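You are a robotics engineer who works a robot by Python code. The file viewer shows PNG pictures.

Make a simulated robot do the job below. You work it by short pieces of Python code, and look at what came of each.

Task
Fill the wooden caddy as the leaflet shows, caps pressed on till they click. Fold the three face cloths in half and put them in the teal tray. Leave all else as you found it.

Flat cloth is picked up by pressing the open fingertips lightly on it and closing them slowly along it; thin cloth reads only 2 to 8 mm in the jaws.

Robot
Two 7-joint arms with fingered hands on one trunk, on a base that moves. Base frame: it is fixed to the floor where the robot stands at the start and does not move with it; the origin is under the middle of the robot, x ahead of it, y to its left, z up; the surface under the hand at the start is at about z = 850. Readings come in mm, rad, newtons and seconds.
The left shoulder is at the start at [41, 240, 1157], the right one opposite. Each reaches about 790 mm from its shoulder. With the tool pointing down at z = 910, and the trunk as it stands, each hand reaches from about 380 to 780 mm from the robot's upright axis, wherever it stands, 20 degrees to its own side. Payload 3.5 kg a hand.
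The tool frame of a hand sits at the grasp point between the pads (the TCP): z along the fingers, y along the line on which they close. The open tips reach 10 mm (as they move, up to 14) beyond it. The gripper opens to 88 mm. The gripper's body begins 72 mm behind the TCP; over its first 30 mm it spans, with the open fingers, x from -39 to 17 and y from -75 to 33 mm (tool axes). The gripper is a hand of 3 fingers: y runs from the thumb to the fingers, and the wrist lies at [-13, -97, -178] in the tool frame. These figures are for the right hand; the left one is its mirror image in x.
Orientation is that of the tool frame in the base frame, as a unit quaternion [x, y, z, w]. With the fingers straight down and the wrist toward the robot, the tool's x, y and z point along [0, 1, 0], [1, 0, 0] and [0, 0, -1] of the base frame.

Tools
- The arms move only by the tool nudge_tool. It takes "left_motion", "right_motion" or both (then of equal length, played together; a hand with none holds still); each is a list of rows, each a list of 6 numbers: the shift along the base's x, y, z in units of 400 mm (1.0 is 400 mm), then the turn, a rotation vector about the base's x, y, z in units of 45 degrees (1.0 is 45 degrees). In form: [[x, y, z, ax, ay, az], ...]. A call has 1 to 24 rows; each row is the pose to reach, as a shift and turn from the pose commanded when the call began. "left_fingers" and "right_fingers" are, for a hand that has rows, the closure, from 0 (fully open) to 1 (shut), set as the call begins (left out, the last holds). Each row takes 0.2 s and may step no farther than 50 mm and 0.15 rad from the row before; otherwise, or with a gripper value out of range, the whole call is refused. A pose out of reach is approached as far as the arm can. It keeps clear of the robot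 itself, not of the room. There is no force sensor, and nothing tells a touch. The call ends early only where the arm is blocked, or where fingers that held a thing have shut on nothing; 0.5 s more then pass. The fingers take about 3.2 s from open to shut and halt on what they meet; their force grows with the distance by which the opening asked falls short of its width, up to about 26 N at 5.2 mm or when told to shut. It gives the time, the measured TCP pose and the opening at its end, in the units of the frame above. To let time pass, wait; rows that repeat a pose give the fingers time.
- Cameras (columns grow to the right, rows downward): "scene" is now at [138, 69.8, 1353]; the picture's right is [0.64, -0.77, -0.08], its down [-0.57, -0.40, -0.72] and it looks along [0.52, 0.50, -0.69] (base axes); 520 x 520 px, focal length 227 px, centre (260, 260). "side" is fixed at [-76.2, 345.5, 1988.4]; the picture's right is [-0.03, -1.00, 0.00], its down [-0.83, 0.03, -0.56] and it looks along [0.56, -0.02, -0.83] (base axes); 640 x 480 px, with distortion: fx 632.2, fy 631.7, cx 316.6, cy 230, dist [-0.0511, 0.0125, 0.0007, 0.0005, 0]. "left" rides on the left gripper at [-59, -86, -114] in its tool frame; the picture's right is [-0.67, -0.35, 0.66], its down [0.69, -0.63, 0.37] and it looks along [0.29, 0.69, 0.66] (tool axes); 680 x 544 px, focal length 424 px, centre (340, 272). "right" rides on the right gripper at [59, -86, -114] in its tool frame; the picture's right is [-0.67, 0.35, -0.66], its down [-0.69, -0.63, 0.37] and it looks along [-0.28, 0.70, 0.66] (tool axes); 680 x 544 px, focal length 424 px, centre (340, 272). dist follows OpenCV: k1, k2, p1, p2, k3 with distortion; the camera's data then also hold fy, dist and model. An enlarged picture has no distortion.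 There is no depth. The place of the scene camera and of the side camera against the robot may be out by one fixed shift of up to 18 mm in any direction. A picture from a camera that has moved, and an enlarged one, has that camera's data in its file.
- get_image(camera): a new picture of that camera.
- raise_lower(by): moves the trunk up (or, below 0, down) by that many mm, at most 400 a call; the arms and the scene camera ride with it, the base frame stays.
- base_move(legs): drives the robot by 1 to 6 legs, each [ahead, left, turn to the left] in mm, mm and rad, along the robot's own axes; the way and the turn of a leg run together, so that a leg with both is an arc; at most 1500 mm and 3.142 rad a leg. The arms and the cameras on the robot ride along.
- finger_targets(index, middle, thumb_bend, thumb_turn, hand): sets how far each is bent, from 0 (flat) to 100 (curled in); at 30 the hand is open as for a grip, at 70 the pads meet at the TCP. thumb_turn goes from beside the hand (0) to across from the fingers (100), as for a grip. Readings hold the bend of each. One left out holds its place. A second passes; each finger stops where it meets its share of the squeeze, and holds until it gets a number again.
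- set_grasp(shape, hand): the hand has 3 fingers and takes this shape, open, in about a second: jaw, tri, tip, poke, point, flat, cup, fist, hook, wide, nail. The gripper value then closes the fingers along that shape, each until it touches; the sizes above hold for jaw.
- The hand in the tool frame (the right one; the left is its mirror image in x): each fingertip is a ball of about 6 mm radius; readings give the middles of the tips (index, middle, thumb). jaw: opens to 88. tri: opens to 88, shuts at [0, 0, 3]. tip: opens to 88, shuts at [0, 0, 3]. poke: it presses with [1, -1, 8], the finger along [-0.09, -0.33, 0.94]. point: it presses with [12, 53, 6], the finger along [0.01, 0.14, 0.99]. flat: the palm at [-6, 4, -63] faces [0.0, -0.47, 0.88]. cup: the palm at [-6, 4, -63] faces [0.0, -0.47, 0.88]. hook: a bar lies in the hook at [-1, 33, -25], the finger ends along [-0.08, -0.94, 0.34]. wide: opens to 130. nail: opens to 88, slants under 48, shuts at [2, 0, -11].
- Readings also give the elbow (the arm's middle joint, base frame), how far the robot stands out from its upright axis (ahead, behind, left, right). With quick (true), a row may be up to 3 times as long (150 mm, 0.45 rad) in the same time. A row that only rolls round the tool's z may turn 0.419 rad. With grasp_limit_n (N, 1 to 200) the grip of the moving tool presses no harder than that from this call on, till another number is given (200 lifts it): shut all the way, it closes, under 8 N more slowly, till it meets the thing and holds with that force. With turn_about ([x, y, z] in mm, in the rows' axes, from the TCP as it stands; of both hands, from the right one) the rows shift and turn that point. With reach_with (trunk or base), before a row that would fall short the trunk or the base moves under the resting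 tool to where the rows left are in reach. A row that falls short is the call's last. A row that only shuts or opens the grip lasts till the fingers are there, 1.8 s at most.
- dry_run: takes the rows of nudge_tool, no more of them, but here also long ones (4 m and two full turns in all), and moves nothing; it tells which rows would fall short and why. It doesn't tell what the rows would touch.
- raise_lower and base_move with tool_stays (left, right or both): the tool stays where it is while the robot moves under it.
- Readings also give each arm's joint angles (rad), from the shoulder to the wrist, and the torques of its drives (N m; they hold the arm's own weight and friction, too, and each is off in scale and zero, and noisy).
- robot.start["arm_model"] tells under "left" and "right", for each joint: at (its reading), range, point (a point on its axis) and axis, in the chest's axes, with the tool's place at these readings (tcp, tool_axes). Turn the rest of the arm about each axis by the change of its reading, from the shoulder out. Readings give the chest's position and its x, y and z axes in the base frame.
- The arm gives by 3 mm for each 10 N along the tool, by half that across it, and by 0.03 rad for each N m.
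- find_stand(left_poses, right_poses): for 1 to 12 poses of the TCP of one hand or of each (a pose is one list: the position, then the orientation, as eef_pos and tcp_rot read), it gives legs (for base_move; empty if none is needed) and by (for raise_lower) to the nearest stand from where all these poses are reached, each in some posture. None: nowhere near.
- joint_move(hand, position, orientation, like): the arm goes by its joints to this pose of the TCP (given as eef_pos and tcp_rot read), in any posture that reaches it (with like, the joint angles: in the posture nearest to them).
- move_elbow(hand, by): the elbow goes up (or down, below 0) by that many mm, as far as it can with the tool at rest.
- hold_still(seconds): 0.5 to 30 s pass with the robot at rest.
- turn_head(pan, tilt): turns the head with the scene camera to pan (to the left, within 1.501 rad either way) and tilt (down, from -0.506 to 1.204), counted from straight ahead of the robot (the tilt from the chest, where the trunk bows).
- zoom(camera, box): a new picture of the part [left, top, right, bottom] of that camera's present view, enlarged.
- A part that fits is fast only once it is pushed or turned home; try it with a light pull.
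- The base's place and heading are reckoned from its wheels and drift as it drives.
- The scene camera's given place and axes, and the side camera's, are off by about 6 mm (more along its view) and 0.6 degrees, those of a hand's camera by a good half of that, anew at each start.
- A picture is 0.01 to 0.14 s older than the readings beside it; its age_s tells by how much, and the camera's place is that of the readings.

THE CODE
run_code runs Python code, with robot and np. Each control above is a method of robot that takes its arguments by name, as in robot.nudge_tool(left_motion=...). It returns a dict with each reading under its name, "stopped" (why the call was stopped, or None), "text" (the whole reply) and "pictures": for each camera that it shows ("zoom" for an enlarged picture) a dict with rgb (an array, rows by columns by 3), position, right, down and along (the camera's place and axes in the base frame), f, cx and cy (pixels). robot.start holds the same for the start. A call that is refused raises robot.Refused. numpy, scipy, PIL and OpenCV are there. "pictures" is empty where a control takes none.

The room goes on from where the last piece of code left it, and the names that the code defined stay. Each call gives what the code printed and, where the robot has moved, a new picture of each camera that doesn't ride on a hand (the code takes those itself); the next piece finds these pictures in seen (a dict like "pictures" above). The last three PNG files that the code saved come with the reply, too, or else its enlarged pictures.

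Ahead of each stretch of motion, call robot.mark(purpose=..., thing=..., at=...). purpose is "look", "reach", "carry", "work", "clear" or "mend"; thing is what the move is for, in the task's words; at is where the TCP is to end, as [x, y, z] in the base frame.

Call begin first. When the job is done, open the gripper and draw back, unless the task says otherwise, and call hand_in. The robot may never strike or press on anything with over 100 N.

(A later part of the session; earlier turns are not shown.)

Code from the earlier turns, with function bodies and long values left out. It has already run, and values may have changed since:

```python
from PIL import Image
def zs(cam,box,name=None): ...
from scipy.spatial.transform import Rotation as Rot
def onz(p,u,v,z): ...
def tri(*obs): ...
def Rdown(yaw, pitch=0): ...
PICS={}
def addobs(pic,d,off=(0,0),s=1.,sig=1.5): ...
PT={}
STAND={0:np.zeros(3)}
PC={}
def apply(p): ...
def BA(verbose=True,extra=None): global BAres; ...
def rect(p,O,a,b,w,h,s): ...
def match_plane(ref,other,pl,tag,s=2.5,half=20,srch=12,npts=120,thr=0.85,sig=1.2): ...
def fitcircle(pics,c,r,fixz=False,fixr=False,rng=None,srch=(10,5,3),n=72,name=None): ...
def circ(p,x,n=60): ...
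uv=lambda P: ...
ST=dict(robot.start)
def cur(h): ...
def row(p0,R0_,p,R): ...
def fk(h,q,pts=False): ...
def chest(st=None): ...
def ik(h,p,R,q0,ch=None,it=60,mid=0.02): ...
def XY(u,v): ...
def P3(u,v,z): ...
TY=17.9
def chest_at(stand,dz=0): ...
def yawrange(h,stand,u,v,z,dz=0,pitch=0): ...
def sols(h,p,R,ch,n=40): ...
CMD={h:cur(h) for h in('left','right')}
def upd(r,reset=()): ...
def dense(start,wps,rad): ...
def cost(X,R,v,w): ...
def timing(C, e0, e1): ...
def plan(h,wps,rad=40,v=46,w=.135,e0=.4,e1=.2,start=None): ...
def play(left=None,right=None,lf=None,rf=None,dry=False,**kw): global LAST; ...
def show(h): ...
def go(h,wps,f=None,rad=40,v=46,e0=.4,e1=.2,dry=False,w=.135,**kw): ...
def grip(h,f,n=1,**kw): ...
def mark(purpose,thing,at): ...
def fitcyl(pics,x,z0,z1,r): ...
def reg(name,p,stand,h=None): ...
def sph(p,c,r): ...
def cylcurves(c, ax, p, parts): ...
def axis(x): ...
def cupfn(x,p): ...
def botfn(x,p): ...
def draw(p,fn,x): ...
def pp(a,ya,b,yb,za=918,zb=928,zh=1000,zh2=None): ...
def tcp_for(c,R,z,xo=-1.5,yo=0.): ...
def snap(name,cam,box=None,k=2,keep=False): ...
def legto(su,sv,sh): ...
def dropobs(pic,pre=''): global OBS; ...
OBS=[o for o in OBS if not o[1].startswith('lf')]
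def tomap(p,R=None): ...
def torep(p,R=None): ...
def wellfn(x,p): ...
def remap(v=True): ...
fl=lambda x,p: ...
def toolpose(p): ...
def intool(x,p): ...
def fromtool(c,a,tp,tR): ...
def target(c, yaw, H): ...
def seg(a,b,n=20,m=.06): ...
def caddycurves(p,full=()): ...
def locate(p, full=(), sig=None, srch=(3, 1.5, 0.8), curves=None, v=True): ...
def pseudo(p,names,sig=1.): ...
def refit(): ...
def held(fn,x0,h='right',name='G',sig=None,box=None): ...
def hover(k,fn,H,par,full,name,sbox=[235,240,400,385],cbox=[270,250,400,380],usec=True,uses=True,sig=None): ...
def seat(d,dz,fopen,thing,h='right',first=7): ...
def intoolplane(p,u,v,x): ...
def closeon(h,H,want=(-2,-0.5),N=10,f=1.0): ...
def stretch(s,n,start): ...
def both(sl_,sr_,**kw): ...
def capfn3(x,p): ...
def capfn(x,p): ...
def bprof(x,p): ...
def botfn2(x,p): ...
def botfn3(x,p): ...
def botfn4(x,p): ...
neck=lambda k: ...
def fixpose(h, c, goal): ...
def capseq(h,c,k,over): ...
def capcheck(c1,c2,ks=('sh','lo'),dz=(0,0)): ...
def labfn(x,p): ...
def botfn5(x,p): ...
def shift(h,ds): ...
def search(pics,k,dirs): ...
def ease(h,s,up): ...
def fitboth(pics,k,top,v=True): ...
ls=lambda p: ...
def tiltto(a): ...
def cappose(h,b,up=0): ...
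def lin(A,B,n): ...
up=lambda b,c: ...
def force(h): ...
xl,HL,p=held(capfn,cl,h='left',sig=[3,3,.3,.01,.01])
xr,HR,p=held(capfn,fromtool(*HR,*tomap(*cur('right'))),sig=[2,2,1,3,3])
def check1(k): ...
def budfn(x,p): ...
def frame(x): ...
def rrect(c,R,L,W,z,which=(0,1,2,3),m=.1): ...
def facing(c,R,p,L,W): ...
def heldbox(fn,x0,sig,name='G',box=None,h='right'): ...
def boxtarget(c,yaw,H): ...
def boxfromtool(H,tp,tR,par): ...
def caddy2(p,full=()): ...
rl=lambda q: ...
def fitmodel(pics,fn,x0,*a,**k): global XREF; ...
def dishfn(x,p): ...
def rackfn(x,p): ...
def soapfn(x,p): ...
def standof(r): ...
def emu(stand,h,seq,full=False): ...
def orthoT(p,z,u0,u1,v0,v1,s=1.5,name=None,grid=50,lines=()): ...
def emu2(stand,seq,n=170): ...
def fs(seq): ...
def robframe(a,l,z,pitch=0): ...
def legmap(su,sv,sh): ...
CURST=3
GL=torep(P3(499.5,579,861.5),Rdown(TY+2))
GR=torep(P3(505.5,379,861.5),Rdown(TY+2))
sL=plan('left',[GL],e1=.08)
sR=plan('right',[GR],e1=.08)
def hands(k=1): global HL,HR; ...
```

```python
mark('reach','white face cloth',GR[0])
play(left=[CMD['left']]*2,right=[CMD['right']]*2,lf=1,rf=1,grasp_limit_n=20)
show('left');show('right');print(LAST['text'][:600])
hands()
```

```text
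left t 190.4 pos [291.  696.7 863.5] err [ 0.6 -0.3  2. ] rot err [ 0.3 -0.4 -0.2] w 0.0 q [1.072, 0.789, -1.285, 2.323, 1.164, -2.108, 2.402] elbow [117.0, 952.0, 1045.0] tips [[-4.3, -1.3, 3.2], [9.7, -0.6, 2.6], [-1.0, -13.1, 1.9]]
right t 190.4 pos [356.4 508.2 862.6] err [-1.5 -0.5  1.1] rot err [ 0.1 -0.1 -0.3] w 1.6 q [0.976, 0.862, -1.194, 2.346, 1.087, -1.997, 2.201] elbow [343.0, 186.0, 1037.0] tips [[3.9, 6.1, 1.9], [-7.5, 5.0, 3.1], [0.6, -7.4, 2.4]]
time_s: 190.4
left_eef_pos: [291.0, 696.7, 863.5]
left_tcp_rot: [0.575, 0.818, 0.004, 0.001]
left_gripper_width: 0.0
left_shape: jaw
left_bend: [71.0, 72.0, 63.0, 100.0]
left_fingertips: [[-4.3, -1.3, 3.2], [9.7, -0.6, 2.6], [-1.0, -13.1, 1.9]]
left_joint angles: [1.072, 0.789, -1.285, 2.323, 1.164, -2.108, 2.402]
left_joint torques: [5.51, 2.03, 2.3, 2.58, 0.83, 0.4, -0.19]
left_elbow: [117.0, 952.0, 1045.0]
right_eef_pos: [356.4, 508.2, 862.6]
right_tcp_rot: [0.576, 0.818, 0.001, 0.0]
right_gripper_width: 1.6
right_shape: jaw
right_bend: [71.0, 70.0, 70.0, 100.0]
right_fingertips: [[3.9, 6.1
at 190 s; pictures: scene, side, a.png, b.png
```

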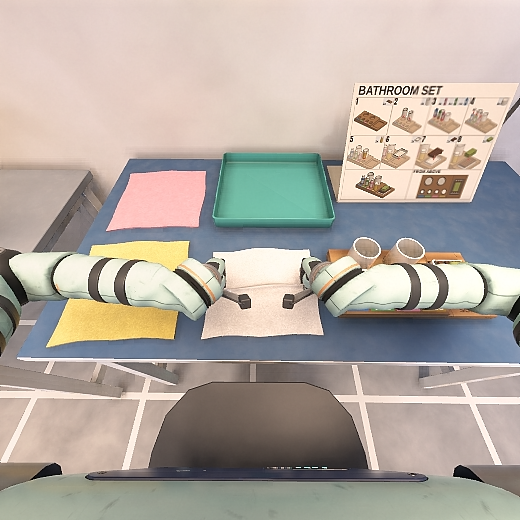

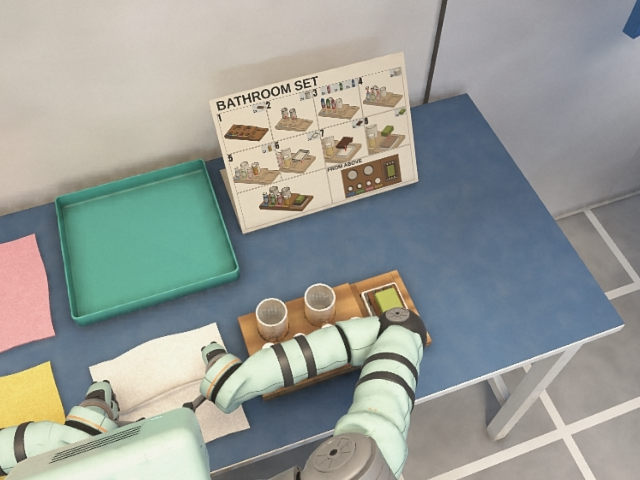

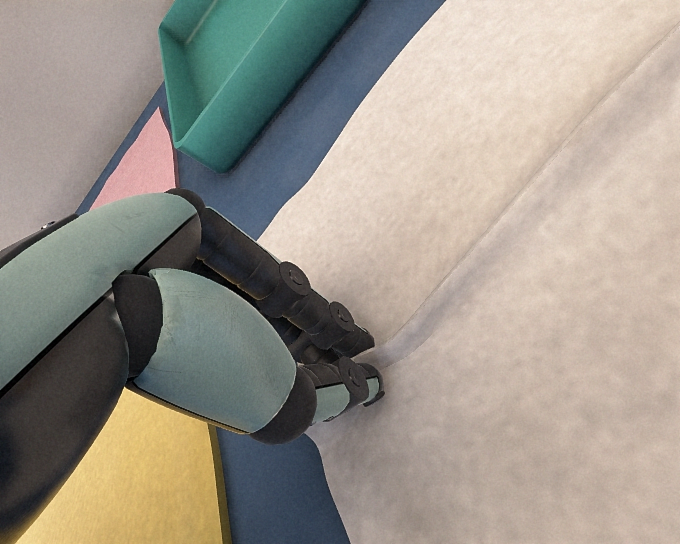

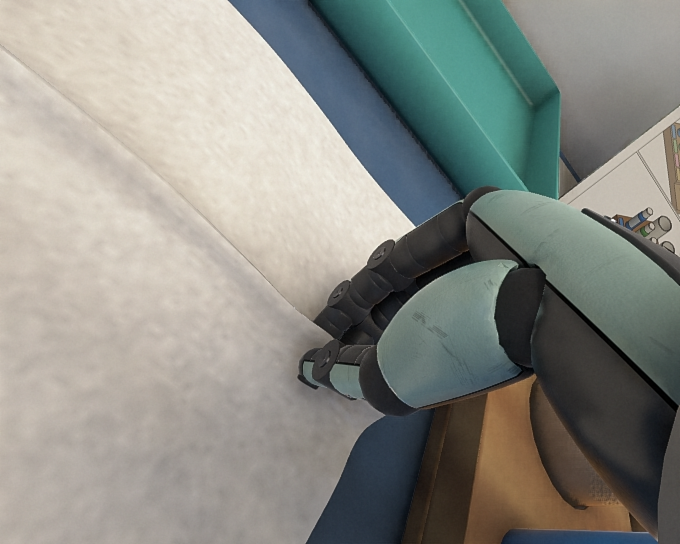

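```python
a=zs('left',[290,280,450,440],'a.png');b=zs('right',[240,270,400,430],'b.png')
Cw=snap('tmpC','scene',[170,210,350,370],k=2);orthoT(Cw,854.5,320,720,300,700,2.2,'c.png')
```

```text
at 190 s; pictures: a.png, b.png, c.png
```

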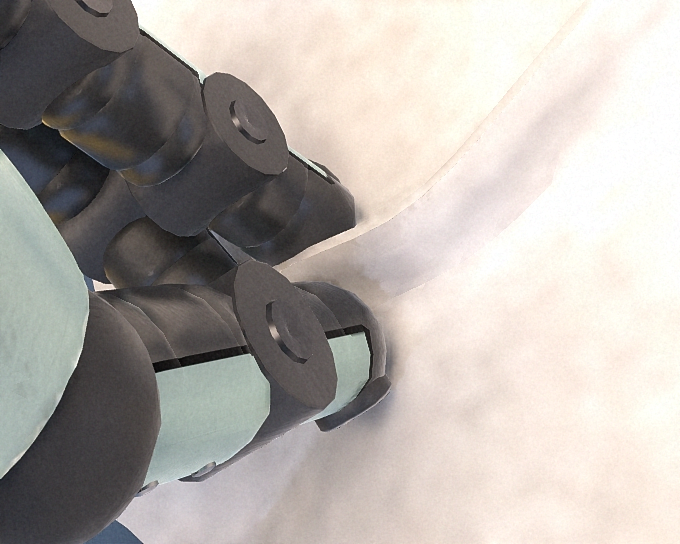

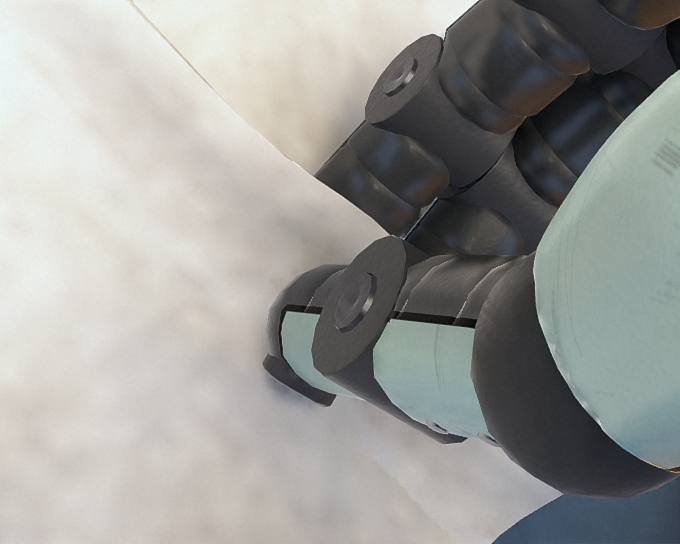

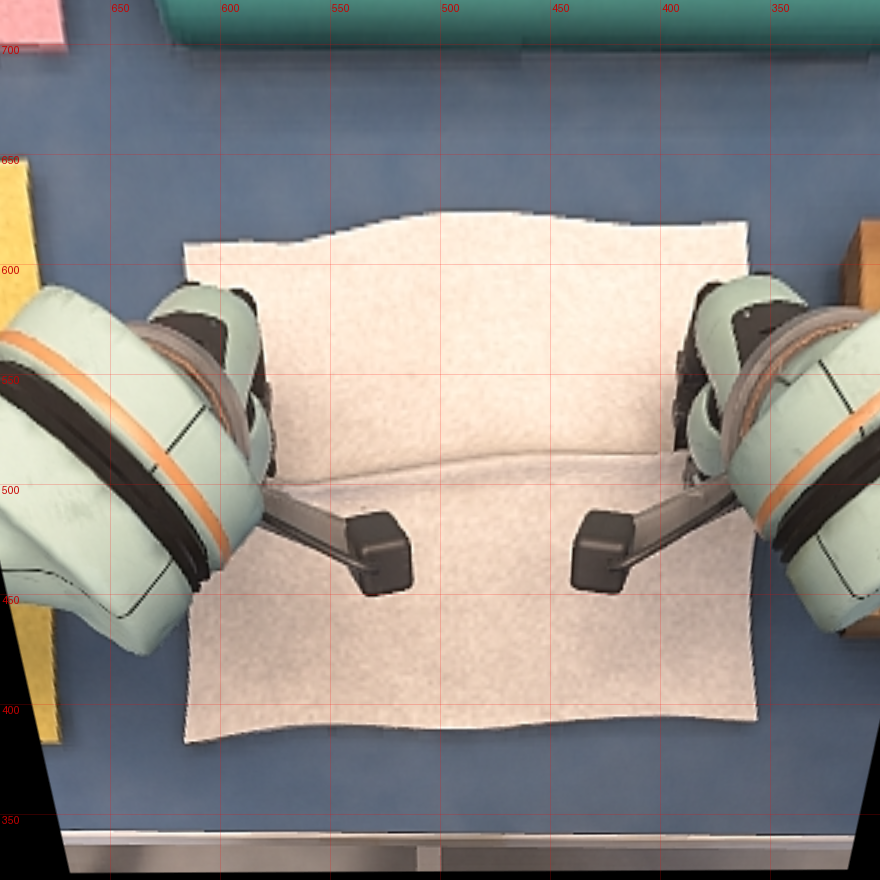

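```python
TL=torep(P3(520,577,1010),Rdown(TY));TR=torep(P3(520,376,1010),Rdown(TY))
ML=(CMD['left'][0]+[0,0,100],CMD['left'][1]);MR=(CMD['right'][0]+[0,0,100],CMD['right'][1])
mark('work','white face cloth',TR[0])
sL=plan('left',[ML,TL],v=28,e0=.15,e1=.3);sR=plan('right',[MR,TR],v=28,e0=.15,e1=.3)
print([round(s[0][2]) for s in sL])
both(sL,sR)
hands()
Cw=snap('tmpC','scene',[170,190,350,370],k=2);Image.fromarray(Cw['rgb']).save('c.png')
```

```text
[865, 878, 898, 923, 948, 972, 991, 1003, 1010]
left t 193.2 pos [ 310.1  701.9 1009.7] err [-0.4  0.5 -0.3] rot err [ 0.3 -0.  -0.2] w 0.0 q [1.433, 0.906, -1.065, 2.374, 1.749, -2.211, 2.435] elbow [145.0, 961.0, 1158.0] tips [[-5.8, 0.6, 3.5], [10.3, -1.1, 2.5], [-1.0, -13.1, 1.9]]
right t 193.2 pos [ 372.4  509.9 1010.1] err [-0.3 -0.4  0.1] rot err [ 0.  -0.2  0.1] w 0.6 q [1.37, 0.988, -1.009, 2.416, 1.726, -2.173, 2.361] elbow [377.0, 198.0, 1153.0] tips [[3.9, 6.1, 1.9], [-10.6, 2.9, 4.1], [0.6, -7.4, 2.4]]
at 194 s; pictures: scene, side, a.png, b.png, c.png
```

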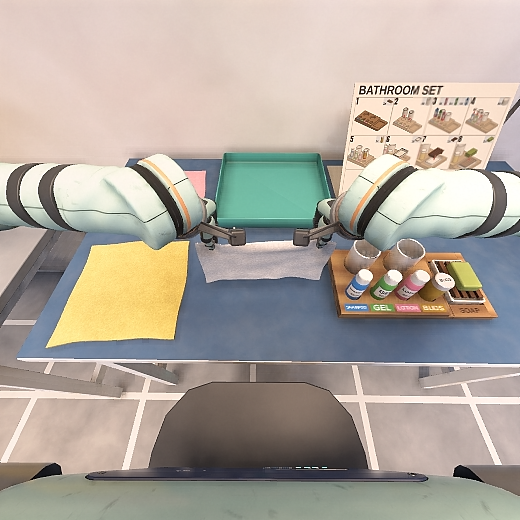

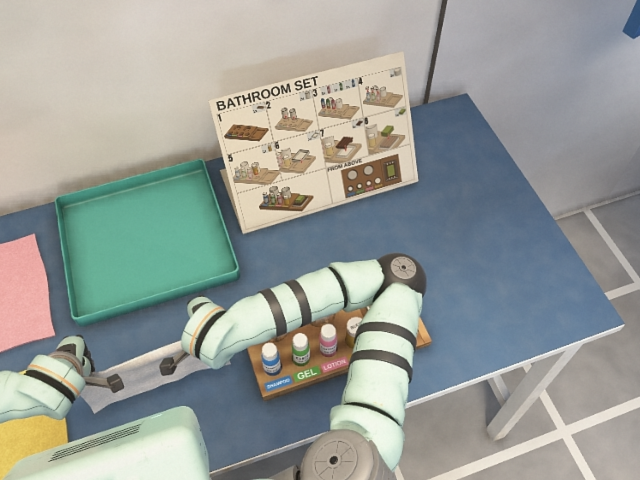

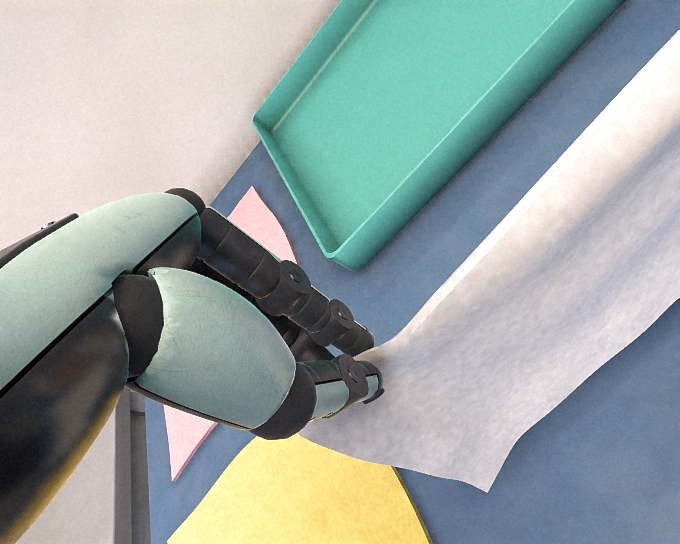

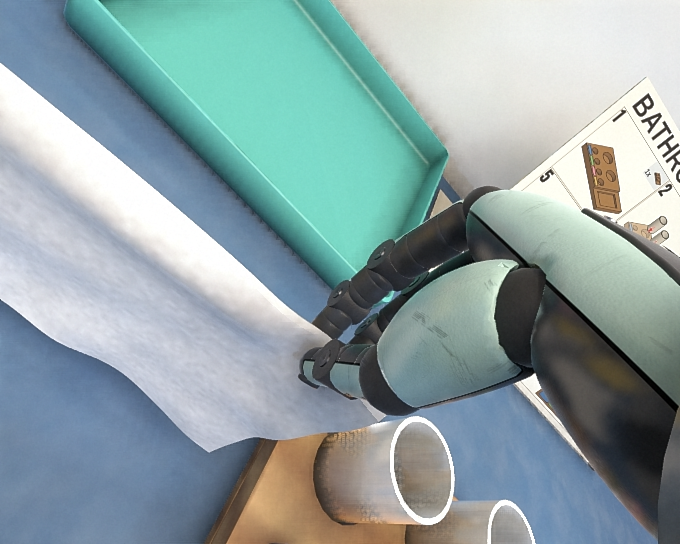

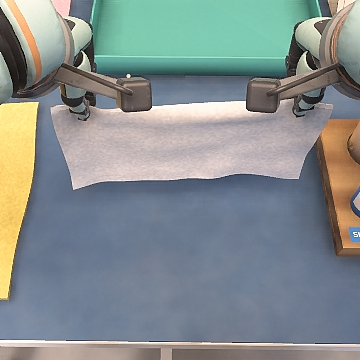

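```python
for a,b in(((HL,488,491),(Cw,73,190)),((HR,209,451),(Cw,298,178))):
    X,e=tri(a,b)[:2];print(uv(X),X[2],e)
print(uv(tomap(cur('left')[0])),uv(tomap(cur('right')[0])))
x,y,t=ST['robot x, y, heading'];print('base',uv(tomap([x,y,0])),np.degrees(t+STAND[CURST][2]/1000)-TY)
for st in((190,451,0),(200,451,0)):
    for cre,pit in((950,10),(965,18),(975,24)):
        print(st,cre,pit,emu2(st,[(620,451,1010),(700,451,990),(770,451,955),(840,451,920,pit*.4),(910,451,890,pit*.8),(cre,451,870,pit),(cre+8,451,885,pit),(cre,451,930,pit)]))
```

```text
[488.9 607.8] 893.1424941425524 [4.2, 4.2]
[502.2 359.8] 904.9626711437738 [2.3, 2.3]
[519.7 577.5] [519.6 375.7]
base [107.  486.9] 0.047180071227991505
(190, 451, 0) 950 10 every row is in reach
(190, 451, 0) 965 18 every row is in reach
(190, 451, 0) 975 24 every row is in reach
(200, 451, 0) 950 10 every row is in reach
(200, 451, 0) 965 18 every row is in reach
(200, 451, 0) 975 24 every row is in reach
at 195 s; pictures: scene, side
```

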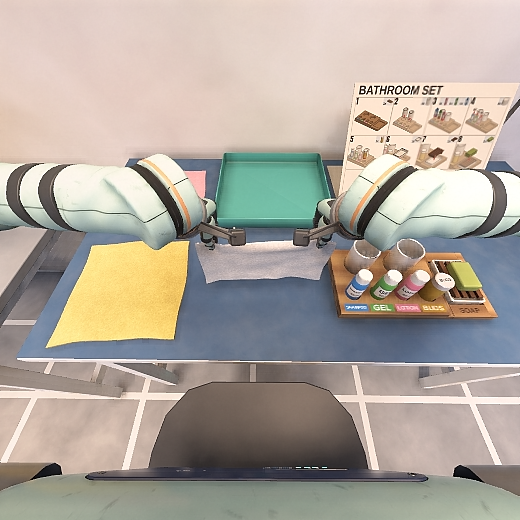

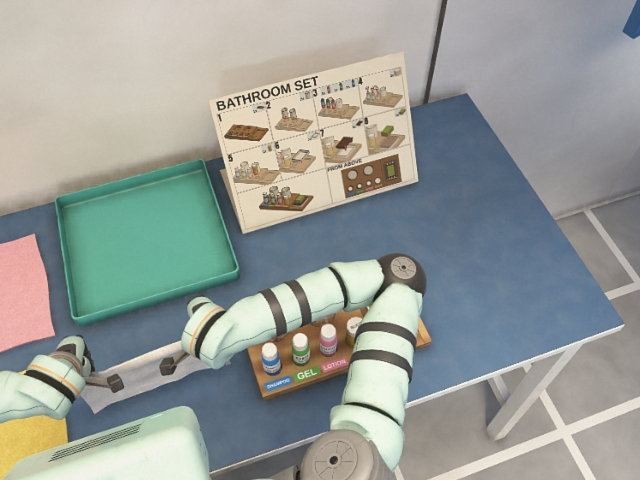

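```python
leg=legmap(190,462,0);print(leg)
mark('carry','white face cloth',torep(P3(603,351,1010)))
r=robot.base_move(legs=[leg]);upd(r,reset=('left','right'))
CURST+=1;STAND[CURST]=STAND[CURST-1].copy()
print(ST['robot x, y, heading']);show('left');show('right')
print(uv(tomap(cur('left')[0])),uv(tomap(cur('right')[0])))
HL=snap('tmpL','left',k=2);HR=snap('tmpR','right',k=2)
orthoT(HL,887,640,1060,240,660,2,'a.png');orthoT(HR,887,640,1060,240,660,2,'b.png');orthoT(PICS['C8'],887,640,1060,240,660,2,'c.png')
```

```text
[83.01505329759338, -24.90091862568251, -0.0008234475842539002]
[40.3, 493.7, 0.31]
left t 196.6 pos [ 398.   703.5 1009.1] err [0. 0. 0.] rot err [0. 0. 0.] w 0.0 q [1.431, 0.909, -1.063, 2.377, 1.749, -2.21, 2.436] elbow [233.0, 963.0, 1158.0] tips [[-5.8, 0.6, 3.5], [10.3, -1.1, 2.5], [-0.6, -11.9, 2.1]]
right t 196.6 pos [ 460.5  511.6 1009.7] err [0. 0. 0.] rot err [0. 0. 0.] w 0.6 q [1.372, 0.986, -1.011, 2.416, 1.728, -2.175, 2.365] elbow [464.0, 200.0, 1154.0] tips [[3.9, 6.1, 1.9], [-10.6, 2.9, 4.1], [0.6, -7.4, 2.4]]
[603.8 551.9] [603.9 350.1]
at 200 s; pictures: scene, side, a.png, b.png, c.png
```

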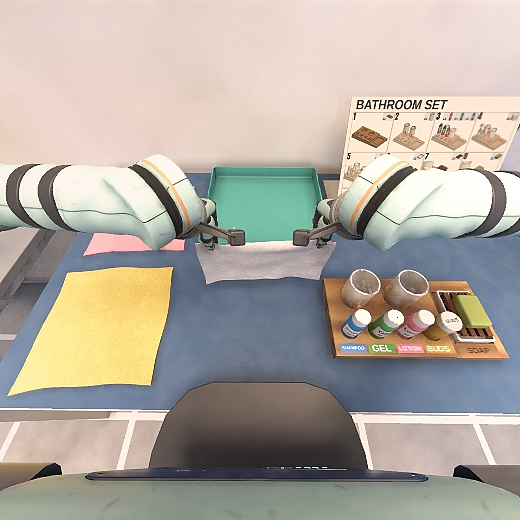

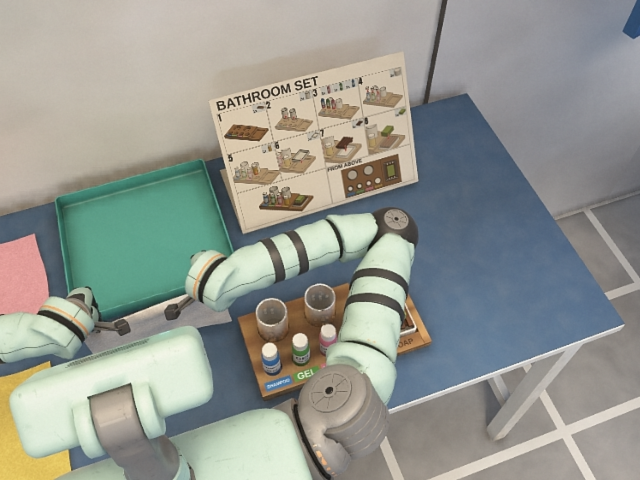

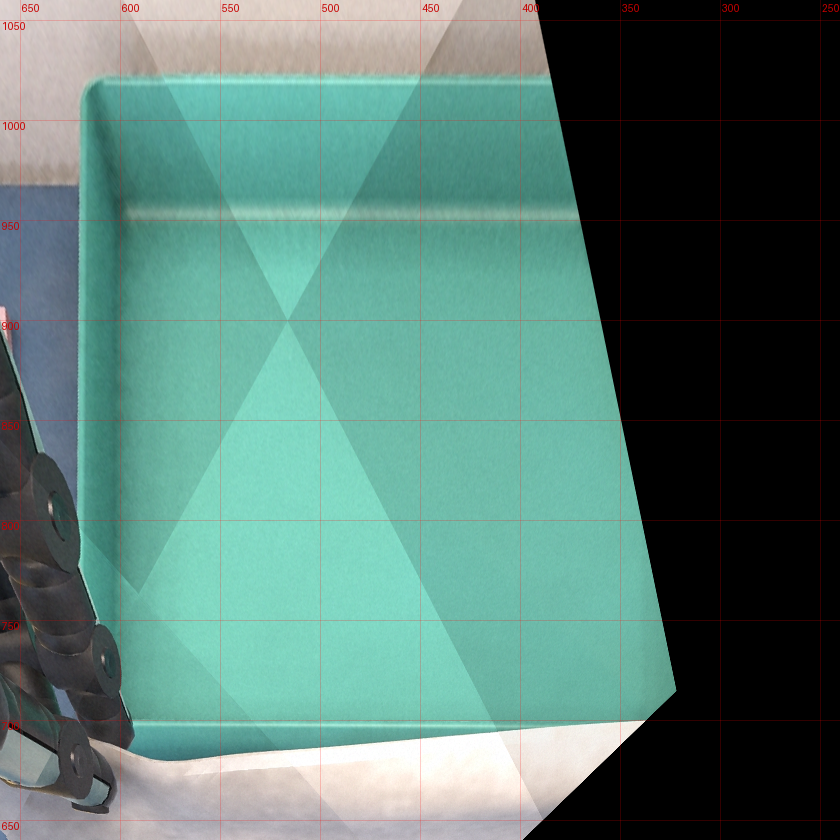

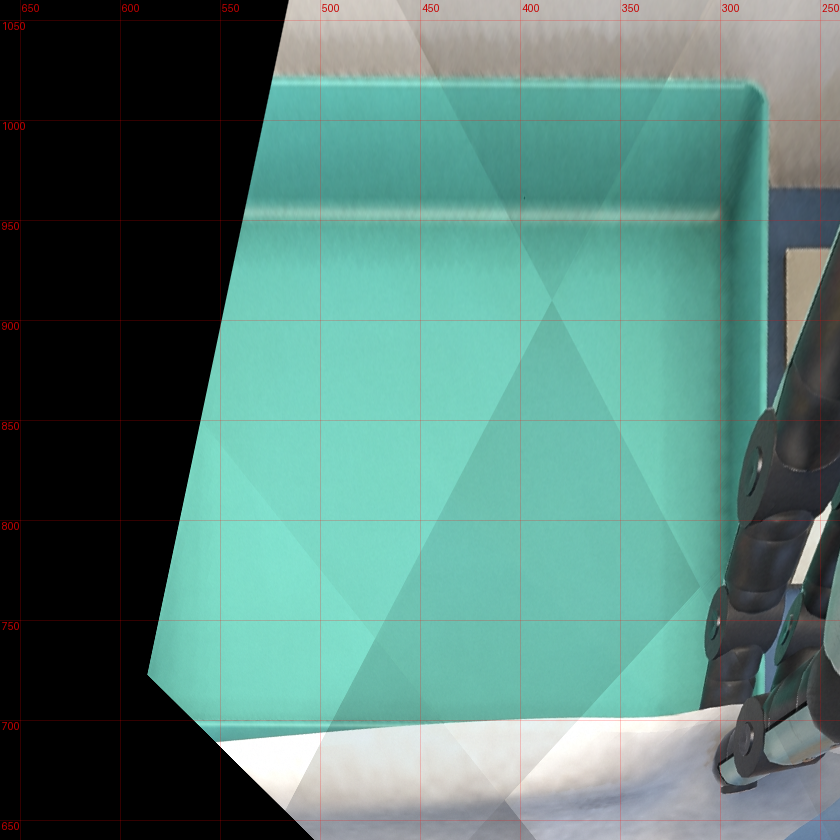

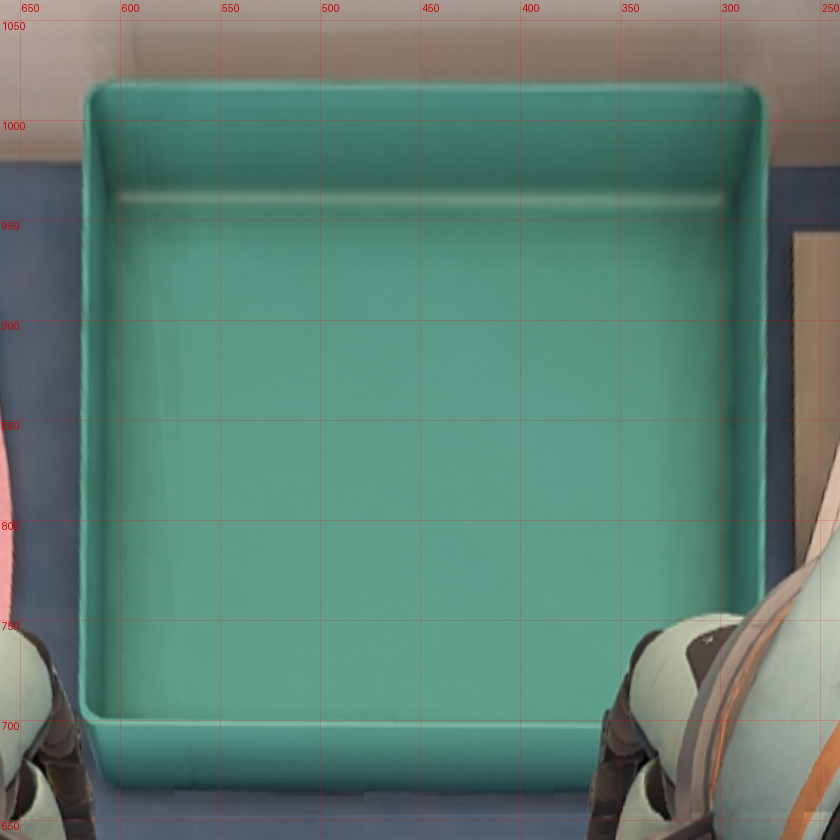

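```python
def path2(seq,vc,half,yaw=0,**kw):
    out=[]
    for h,s in(('left',1),('right',-1)):
        d=Rot.from_euler('z',yaw,degrees=True).apply([0,s*half,0])
        out.append(plan(h,[torep(P3(q[0]+d[0],vc+d[1],q[1]),Rdown(TY+yaw,q[2] if len(q)>2 else 0)) for q in seq],**kw))
    return out
sL,sR=path2([(660,975),(735,968),(800,935,2),(870,903,7),(925,884,11),(960,873,14)],449,100.7,v=26,e0=.3,e1=.2)
print(len(sL),len(sR));t=both(sL,sR,dry=True);print(t)
if 'every row is in reach' in t:
    mark('carry','white face cloth',sR[-1][0]);both(sL,sR)
    hands()
    Cw=snap('tmpC','scene',[170,140,350,320],k=2);orthoT(Cw,860,640,1060,240,660,2,'c.png')
```

```text
18 18
every row is in reach
left fingertips at the last pose, as now bent (base frame): [[740.0, 807.0, 871.0], [733.0, 821.0, 871.0], [727.0, 807.0, 869.0]]
right fingertips at the last pose, as now bent (base frame): [[803.0, 627.0, 873.0], [807.0, 611.0, 872.0], [793.0, 619.0, 869.0]]
left t 205.9 pos [738.4 811.6 872.9] err [ 1.   0.  -0.1] rot err [-0.1  0.  -0.1] w 0.0 q [1.459, 0.133, -0.998, 0.222, 0.86, -0.651, 0.84] elbow [322.0, 764.0, 1094.0] tips [[-5.8, 0.6, 3.5], [10.3, -1.1, 2.5], [-0.6, -11.9, 2.1]]
right t 205.9 pos [800.2 621.7 873.5] err [0.6 1.7 0.5] rot err [-0.  -0.1  0.1] w 0.0 q [1.384, 0.269, -0.983, 0.459, 0.813, -0.742, 0.927] elbow [444.0, 399.0, 1083.0] tips [[7.3, 7.3, 2.7], [-10.0, 2.9, 2.5], [3.4, -5.3, 1.7]]
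at 206 s; pictures: scene, side, a.png, b.png, c.png
```

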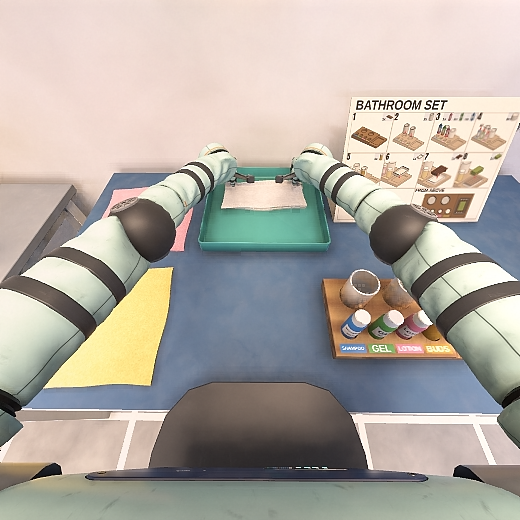

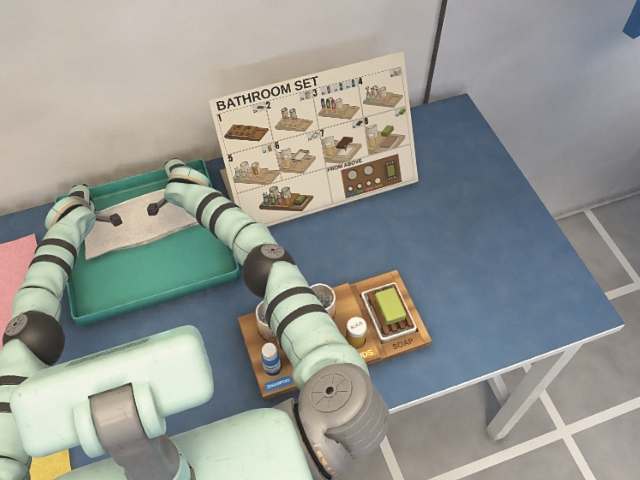

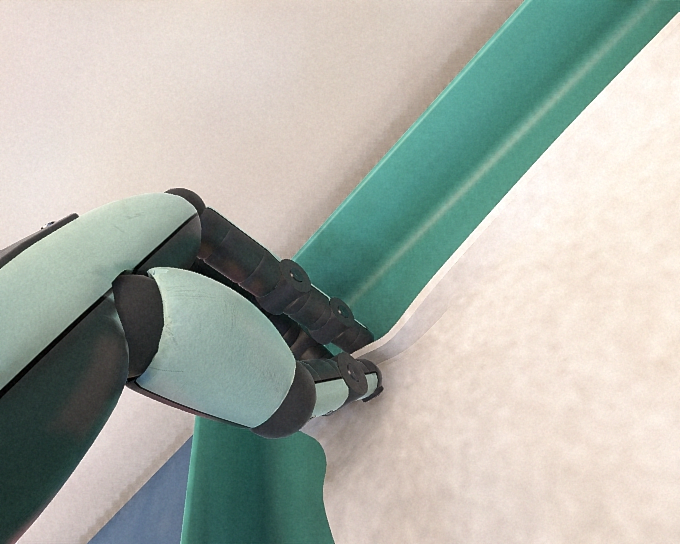

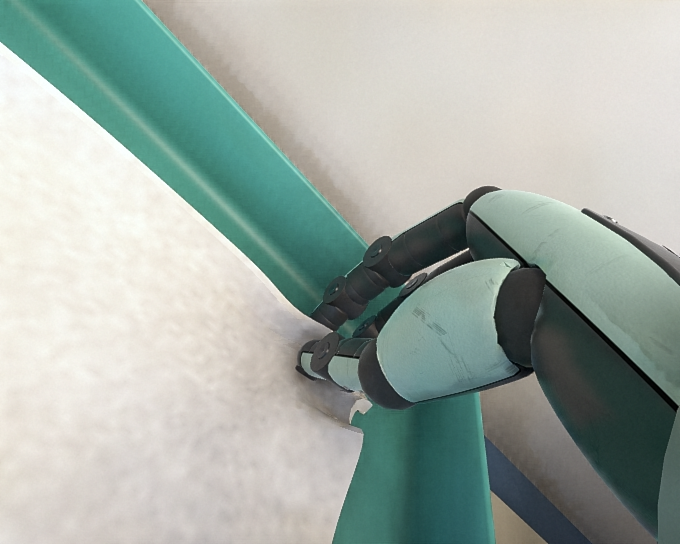

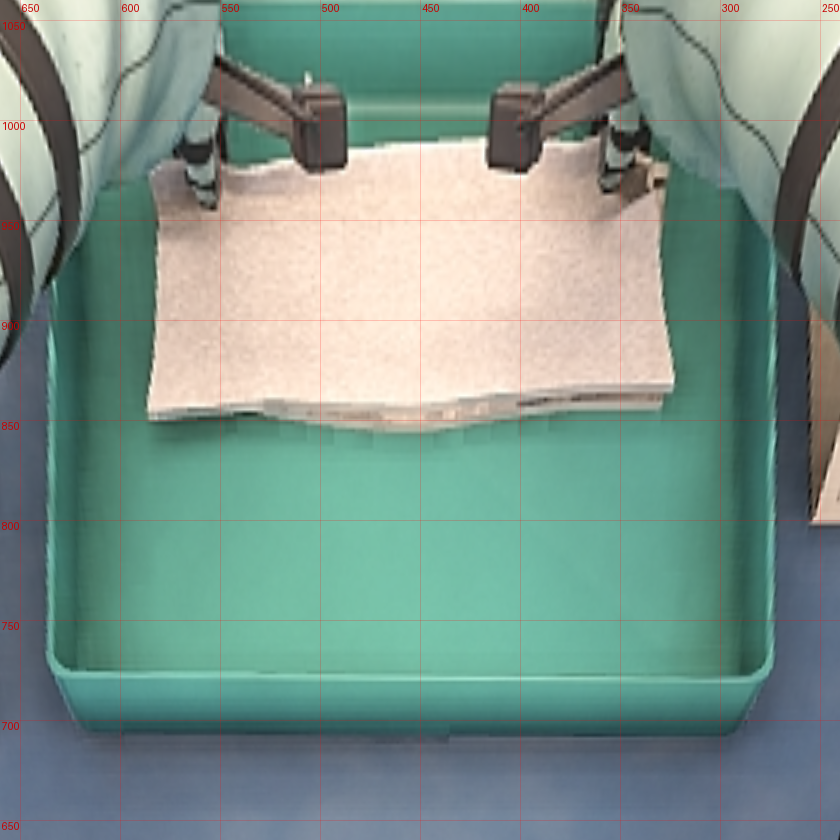

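```python
sL0,sR0=[CMD['left']],[CMD['right']]
mark('clear','white face cloth',torep(P3(600,360,1020)))
play(left=sL0,right=sR0,lf=.62,rf=.62)
print(ST['left_gripper_width'],ST['right_gripper_width'])
sL,sR=path2([(958,920,14),(900,985,8),(600,1020,0)],449,100.7,v=44,e0=.2,e1=.3)
# end the hands already shifted toward the yellow cloth
sL=plan('left',[torep(P3(958,549.7,920),Rdown(TY,14)),torep(P3(890,560,985),Rdown(TY,8)),torep(P3(640,640,1020),Rdown(TY))],v=44,e0=.15,e1=.3)
sR=plan('right',[torep(P3(958,348.3,920),Rdown(TY,14)),torep(P3(890,360,985),Rdown(TY,8)),torep(P3(640,440,1020),Rdown(TY))],v=44,e0=.15,e1=.3)
t=both(sL,sR,dry=True);print(t)
if 'every row is in reach' in t:
    mark('clear','white face cloth',sR[-1][0]);both(sL,sR,lf=.46,rf=.46)
    hands()
    Cw=snap('tmpC','scene',[170,140,350,320],k=2);orthoT(Cw,860,640,1060,240,660,2,'c.png')
```

```text
37.1 37.0
every row is in reach
left fingertips at the last pose, as now bent (base frame): [[428.0, 801.0, 1018.0], [424.0, 814.0, 1018.0], [381.0, 791.0, 1019.0]]
right fingertips at the last pose, as now bent (base frame): [[486.0, 620.0, 1017.0], [491.0, 607.0, 1018.0], [440.0, 600.0, 1018.0]]
left t 211.2 pos [ 404.8  798.3 1020.4] err [-0.3 -0.2  0.4] rot err [-0.1  0.1 -0.2] w 47.7 q [1.216, 1.187, -0.834, 2.342, 1.651, -1.953, 1.976] elbow [150.0, 1016.0, 1152.0] tips [[-4.5, 28.8, 3.1], [8.9, 29.5, 2.7], [-0.6, -30.7, 2.2]]
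right t 211.2 pos [ 465.9  609.2 1020.5] err [-1.1  0.9  0.5] rot err [-0.  -0.3 -0. ] w 48.3 q [1.511, 0.672, -1.073, 2.112, 1.744, -2.262, 2.416] elbow [478.0, 302.0, 1153.0] tips [[5.0, 29.4, 4.0], [-9.4, 30.3, 3.2], [1.0, -30.2, 2.5]]
at 211 s; pictures: scene, side, a.png, b.png, c.png
```

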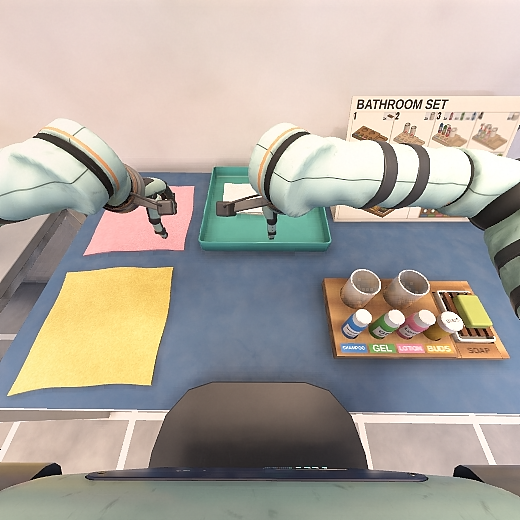

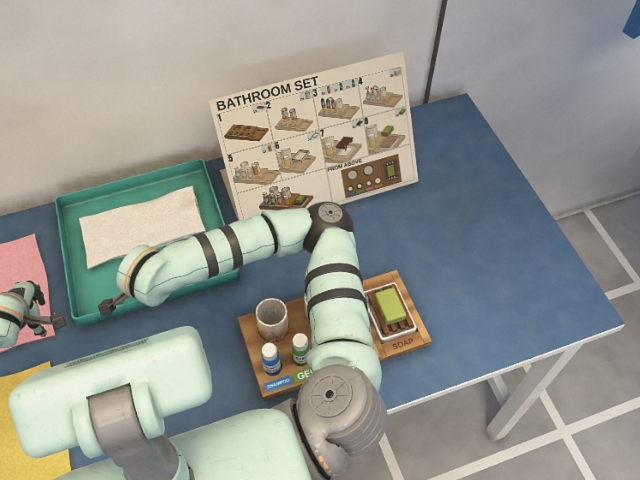

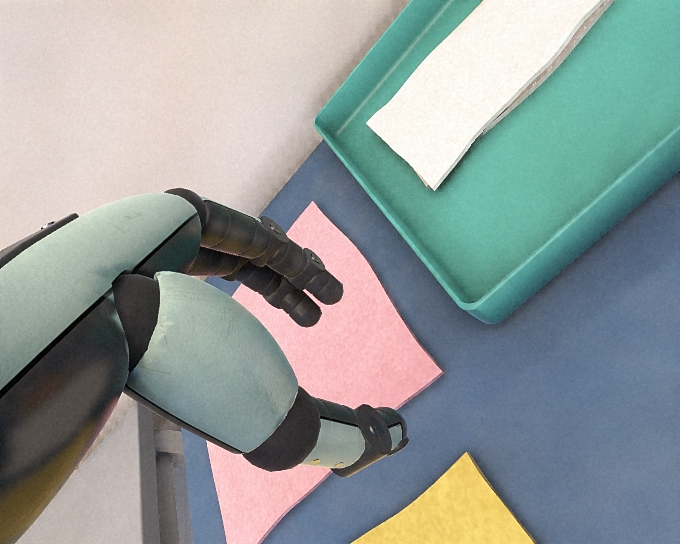

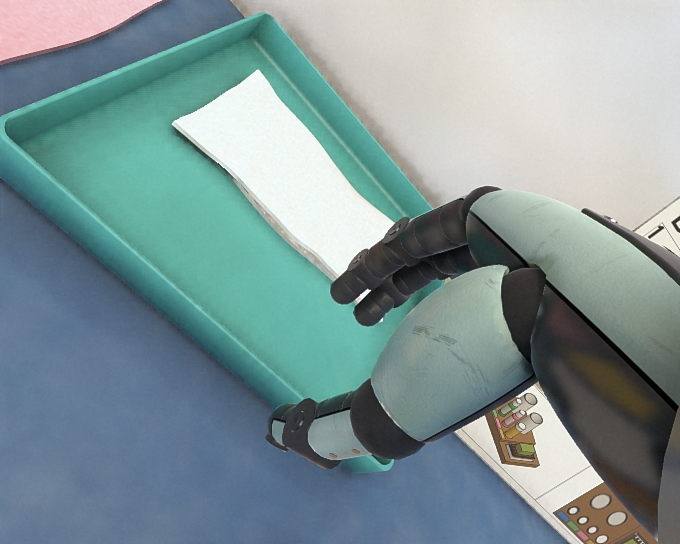

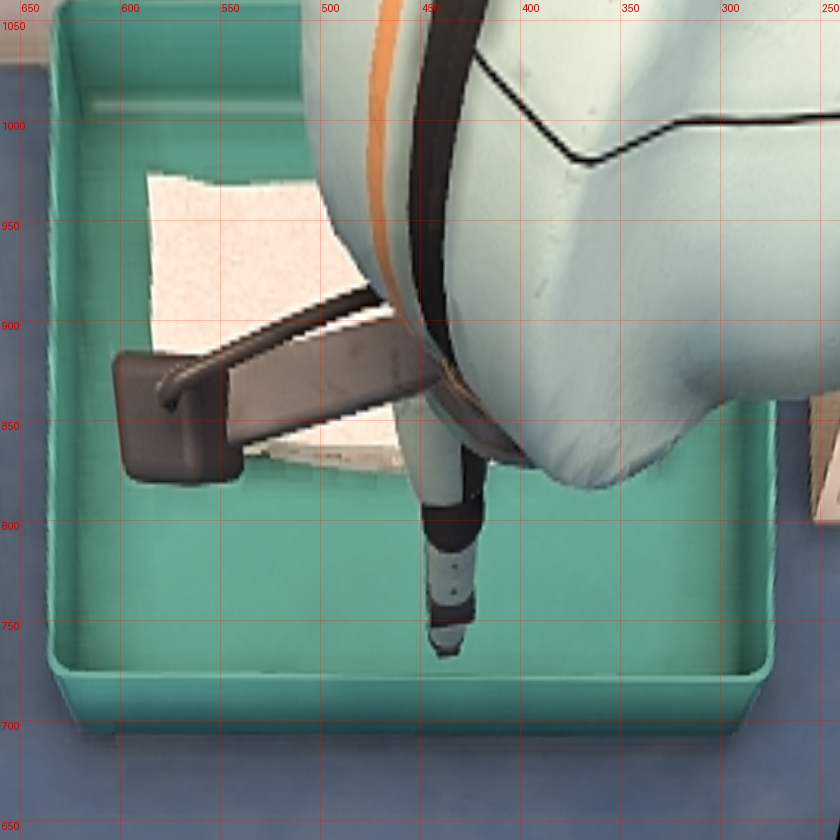

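```python
HL=snap('tmpL','left',[330,0,680,280],k=2);HR=snap('tmpR','right',[130,30,480,340],k=2)
orthoT(HL,861,690,1030,270,630,2.4,'a.png');orthoT(HR,861,690,1030,270,630,2.4,'b.png')
Sx=snap('tmpS','side',[40,150,260,315],k=2);orthoT(Sx,861,690,1030,270,630,2.4,'c.png')
for st in((100,680,0),(95,715,0),(100,700,4)):
    print(st,emu2(st,[(540,803,1010),(506,803,930),(506,803,862),(506,803,960),(520,803,1010)]))
```

```text
(100, 680, 0) every row is in reach
(95, 715, 0) every row is in reach
(100, 700, 4) every row is in reach
at 211 s; pictures: scene, side, a.png, b.png, c.png
```

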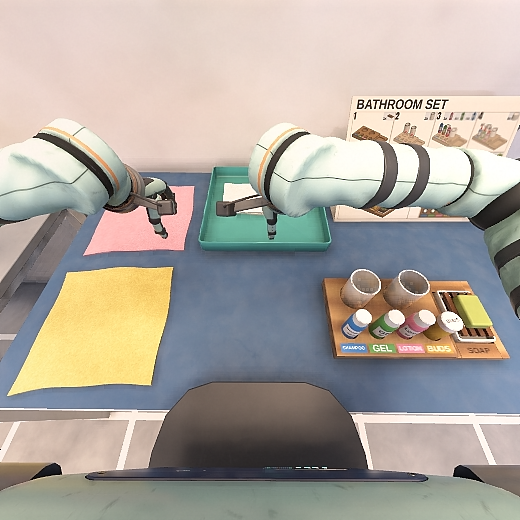

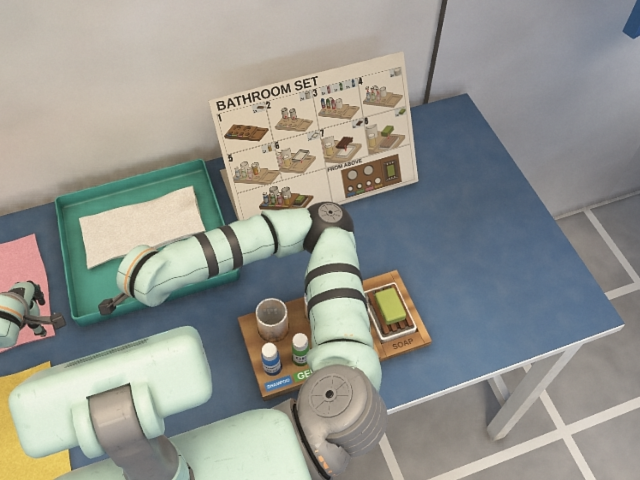

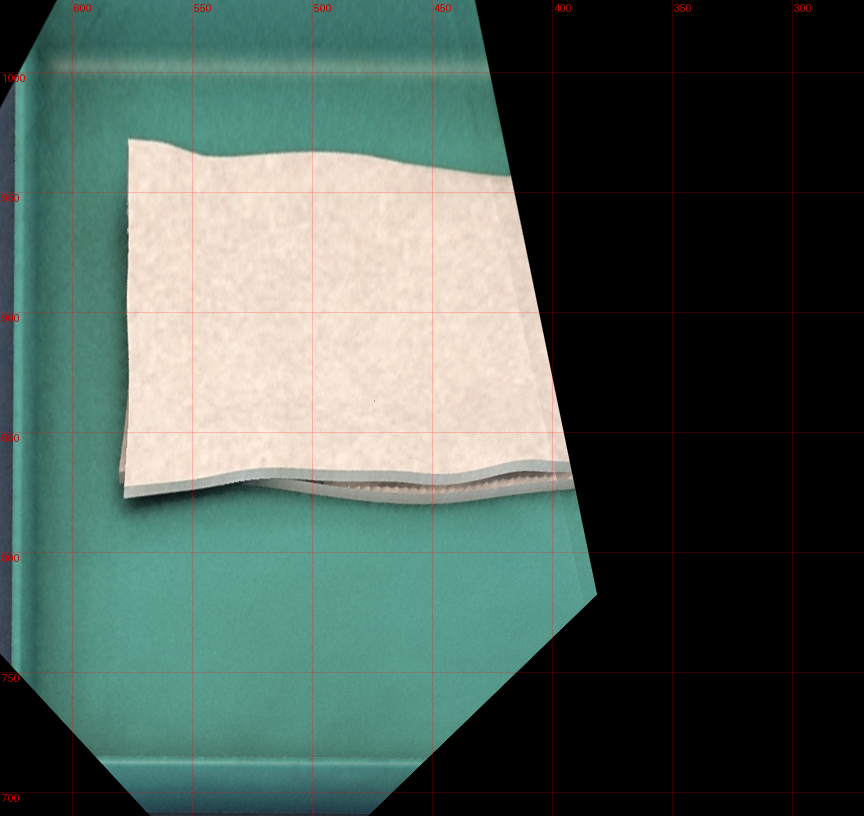

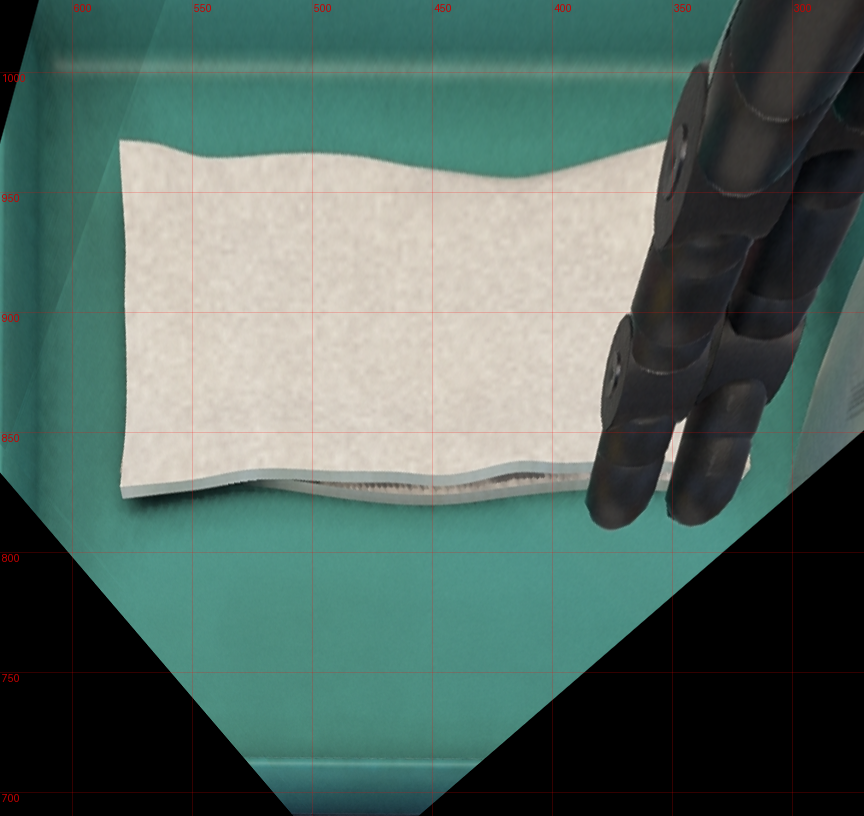

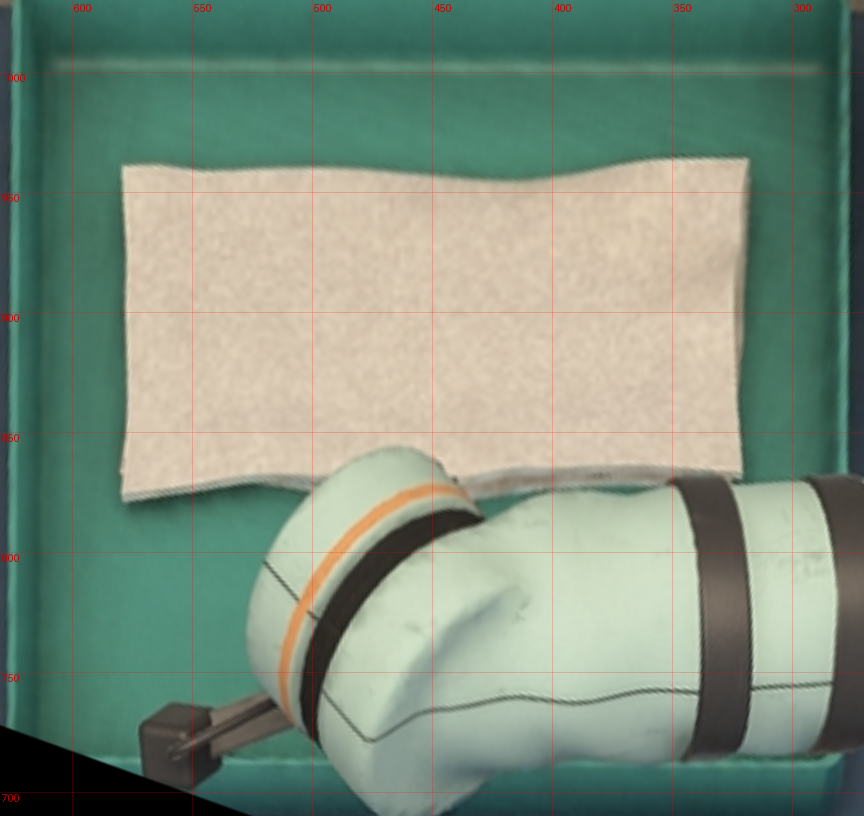

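```python
leg=legmap(100,705,0);print(leg)
mark('reach','yellow face cloth',torep(P3(550,683,1020)))
r=robot.base_move(legs=[leg]);upd(r,reset=('left','right'))
CURST+=1;STAND[CURST]=STAND[CURST-1].copy()
print(ST['robot x, y, heading']);show('left');show('right')
print(uv(tomap(cur('left')[0])),uv(tomap(cur('right')[0])))
HL=snap('L6','left',k=2,keep=True);HR=snap('R14','right',k=2,keep=True);Cy=snap('C9','scene',k=3,keep=True)
orthoT(HL,854.5,320,760,600,1000,2,'a.png');orthoT(HR,854.5,320,760,600,1000,2,'b.png');orthoT(Cy,854.5,320,760,600,1000,2,'c.png')
```

```text
[-99.17477865875868, 241.6751356516495, 0.004176552415746104]
[-133.6, 687.4, 0.32]
left t 213.7 pos [ 235.4  997.2 1020.5] err [0. 0. 0.] rot err [0. 0. 0.] w 47.7 q [1.216, 1.189, -0.834, 2.342, 1.651, -1.951, 1.976] elbow [-20.0, 1214.0, 1152.0] tips [[-4.5, 28.8, 3.1], [8.9, 29.5, 2.7], [-0.6, -30.7, 2.2]]
right t 213.7 pos [ 297.   807.2 1020.8] err [0. 0. 0.] rot err [0. 0. 0.] w 48.3 q [1.51, 0.674, -1.072, 2.114, 1.744, -2.262, 2.414] elbow [309.0, 499.0, 1153.0] tips [[5.0, 29.4, 4.0], [-9.4, 30.3, 3.2], [1.0, -30.2, 2.5]]
[540.  881.5] [539.9 681.7]
at 214 s; pictures: scene, side, a.png, b.png, c.png
```

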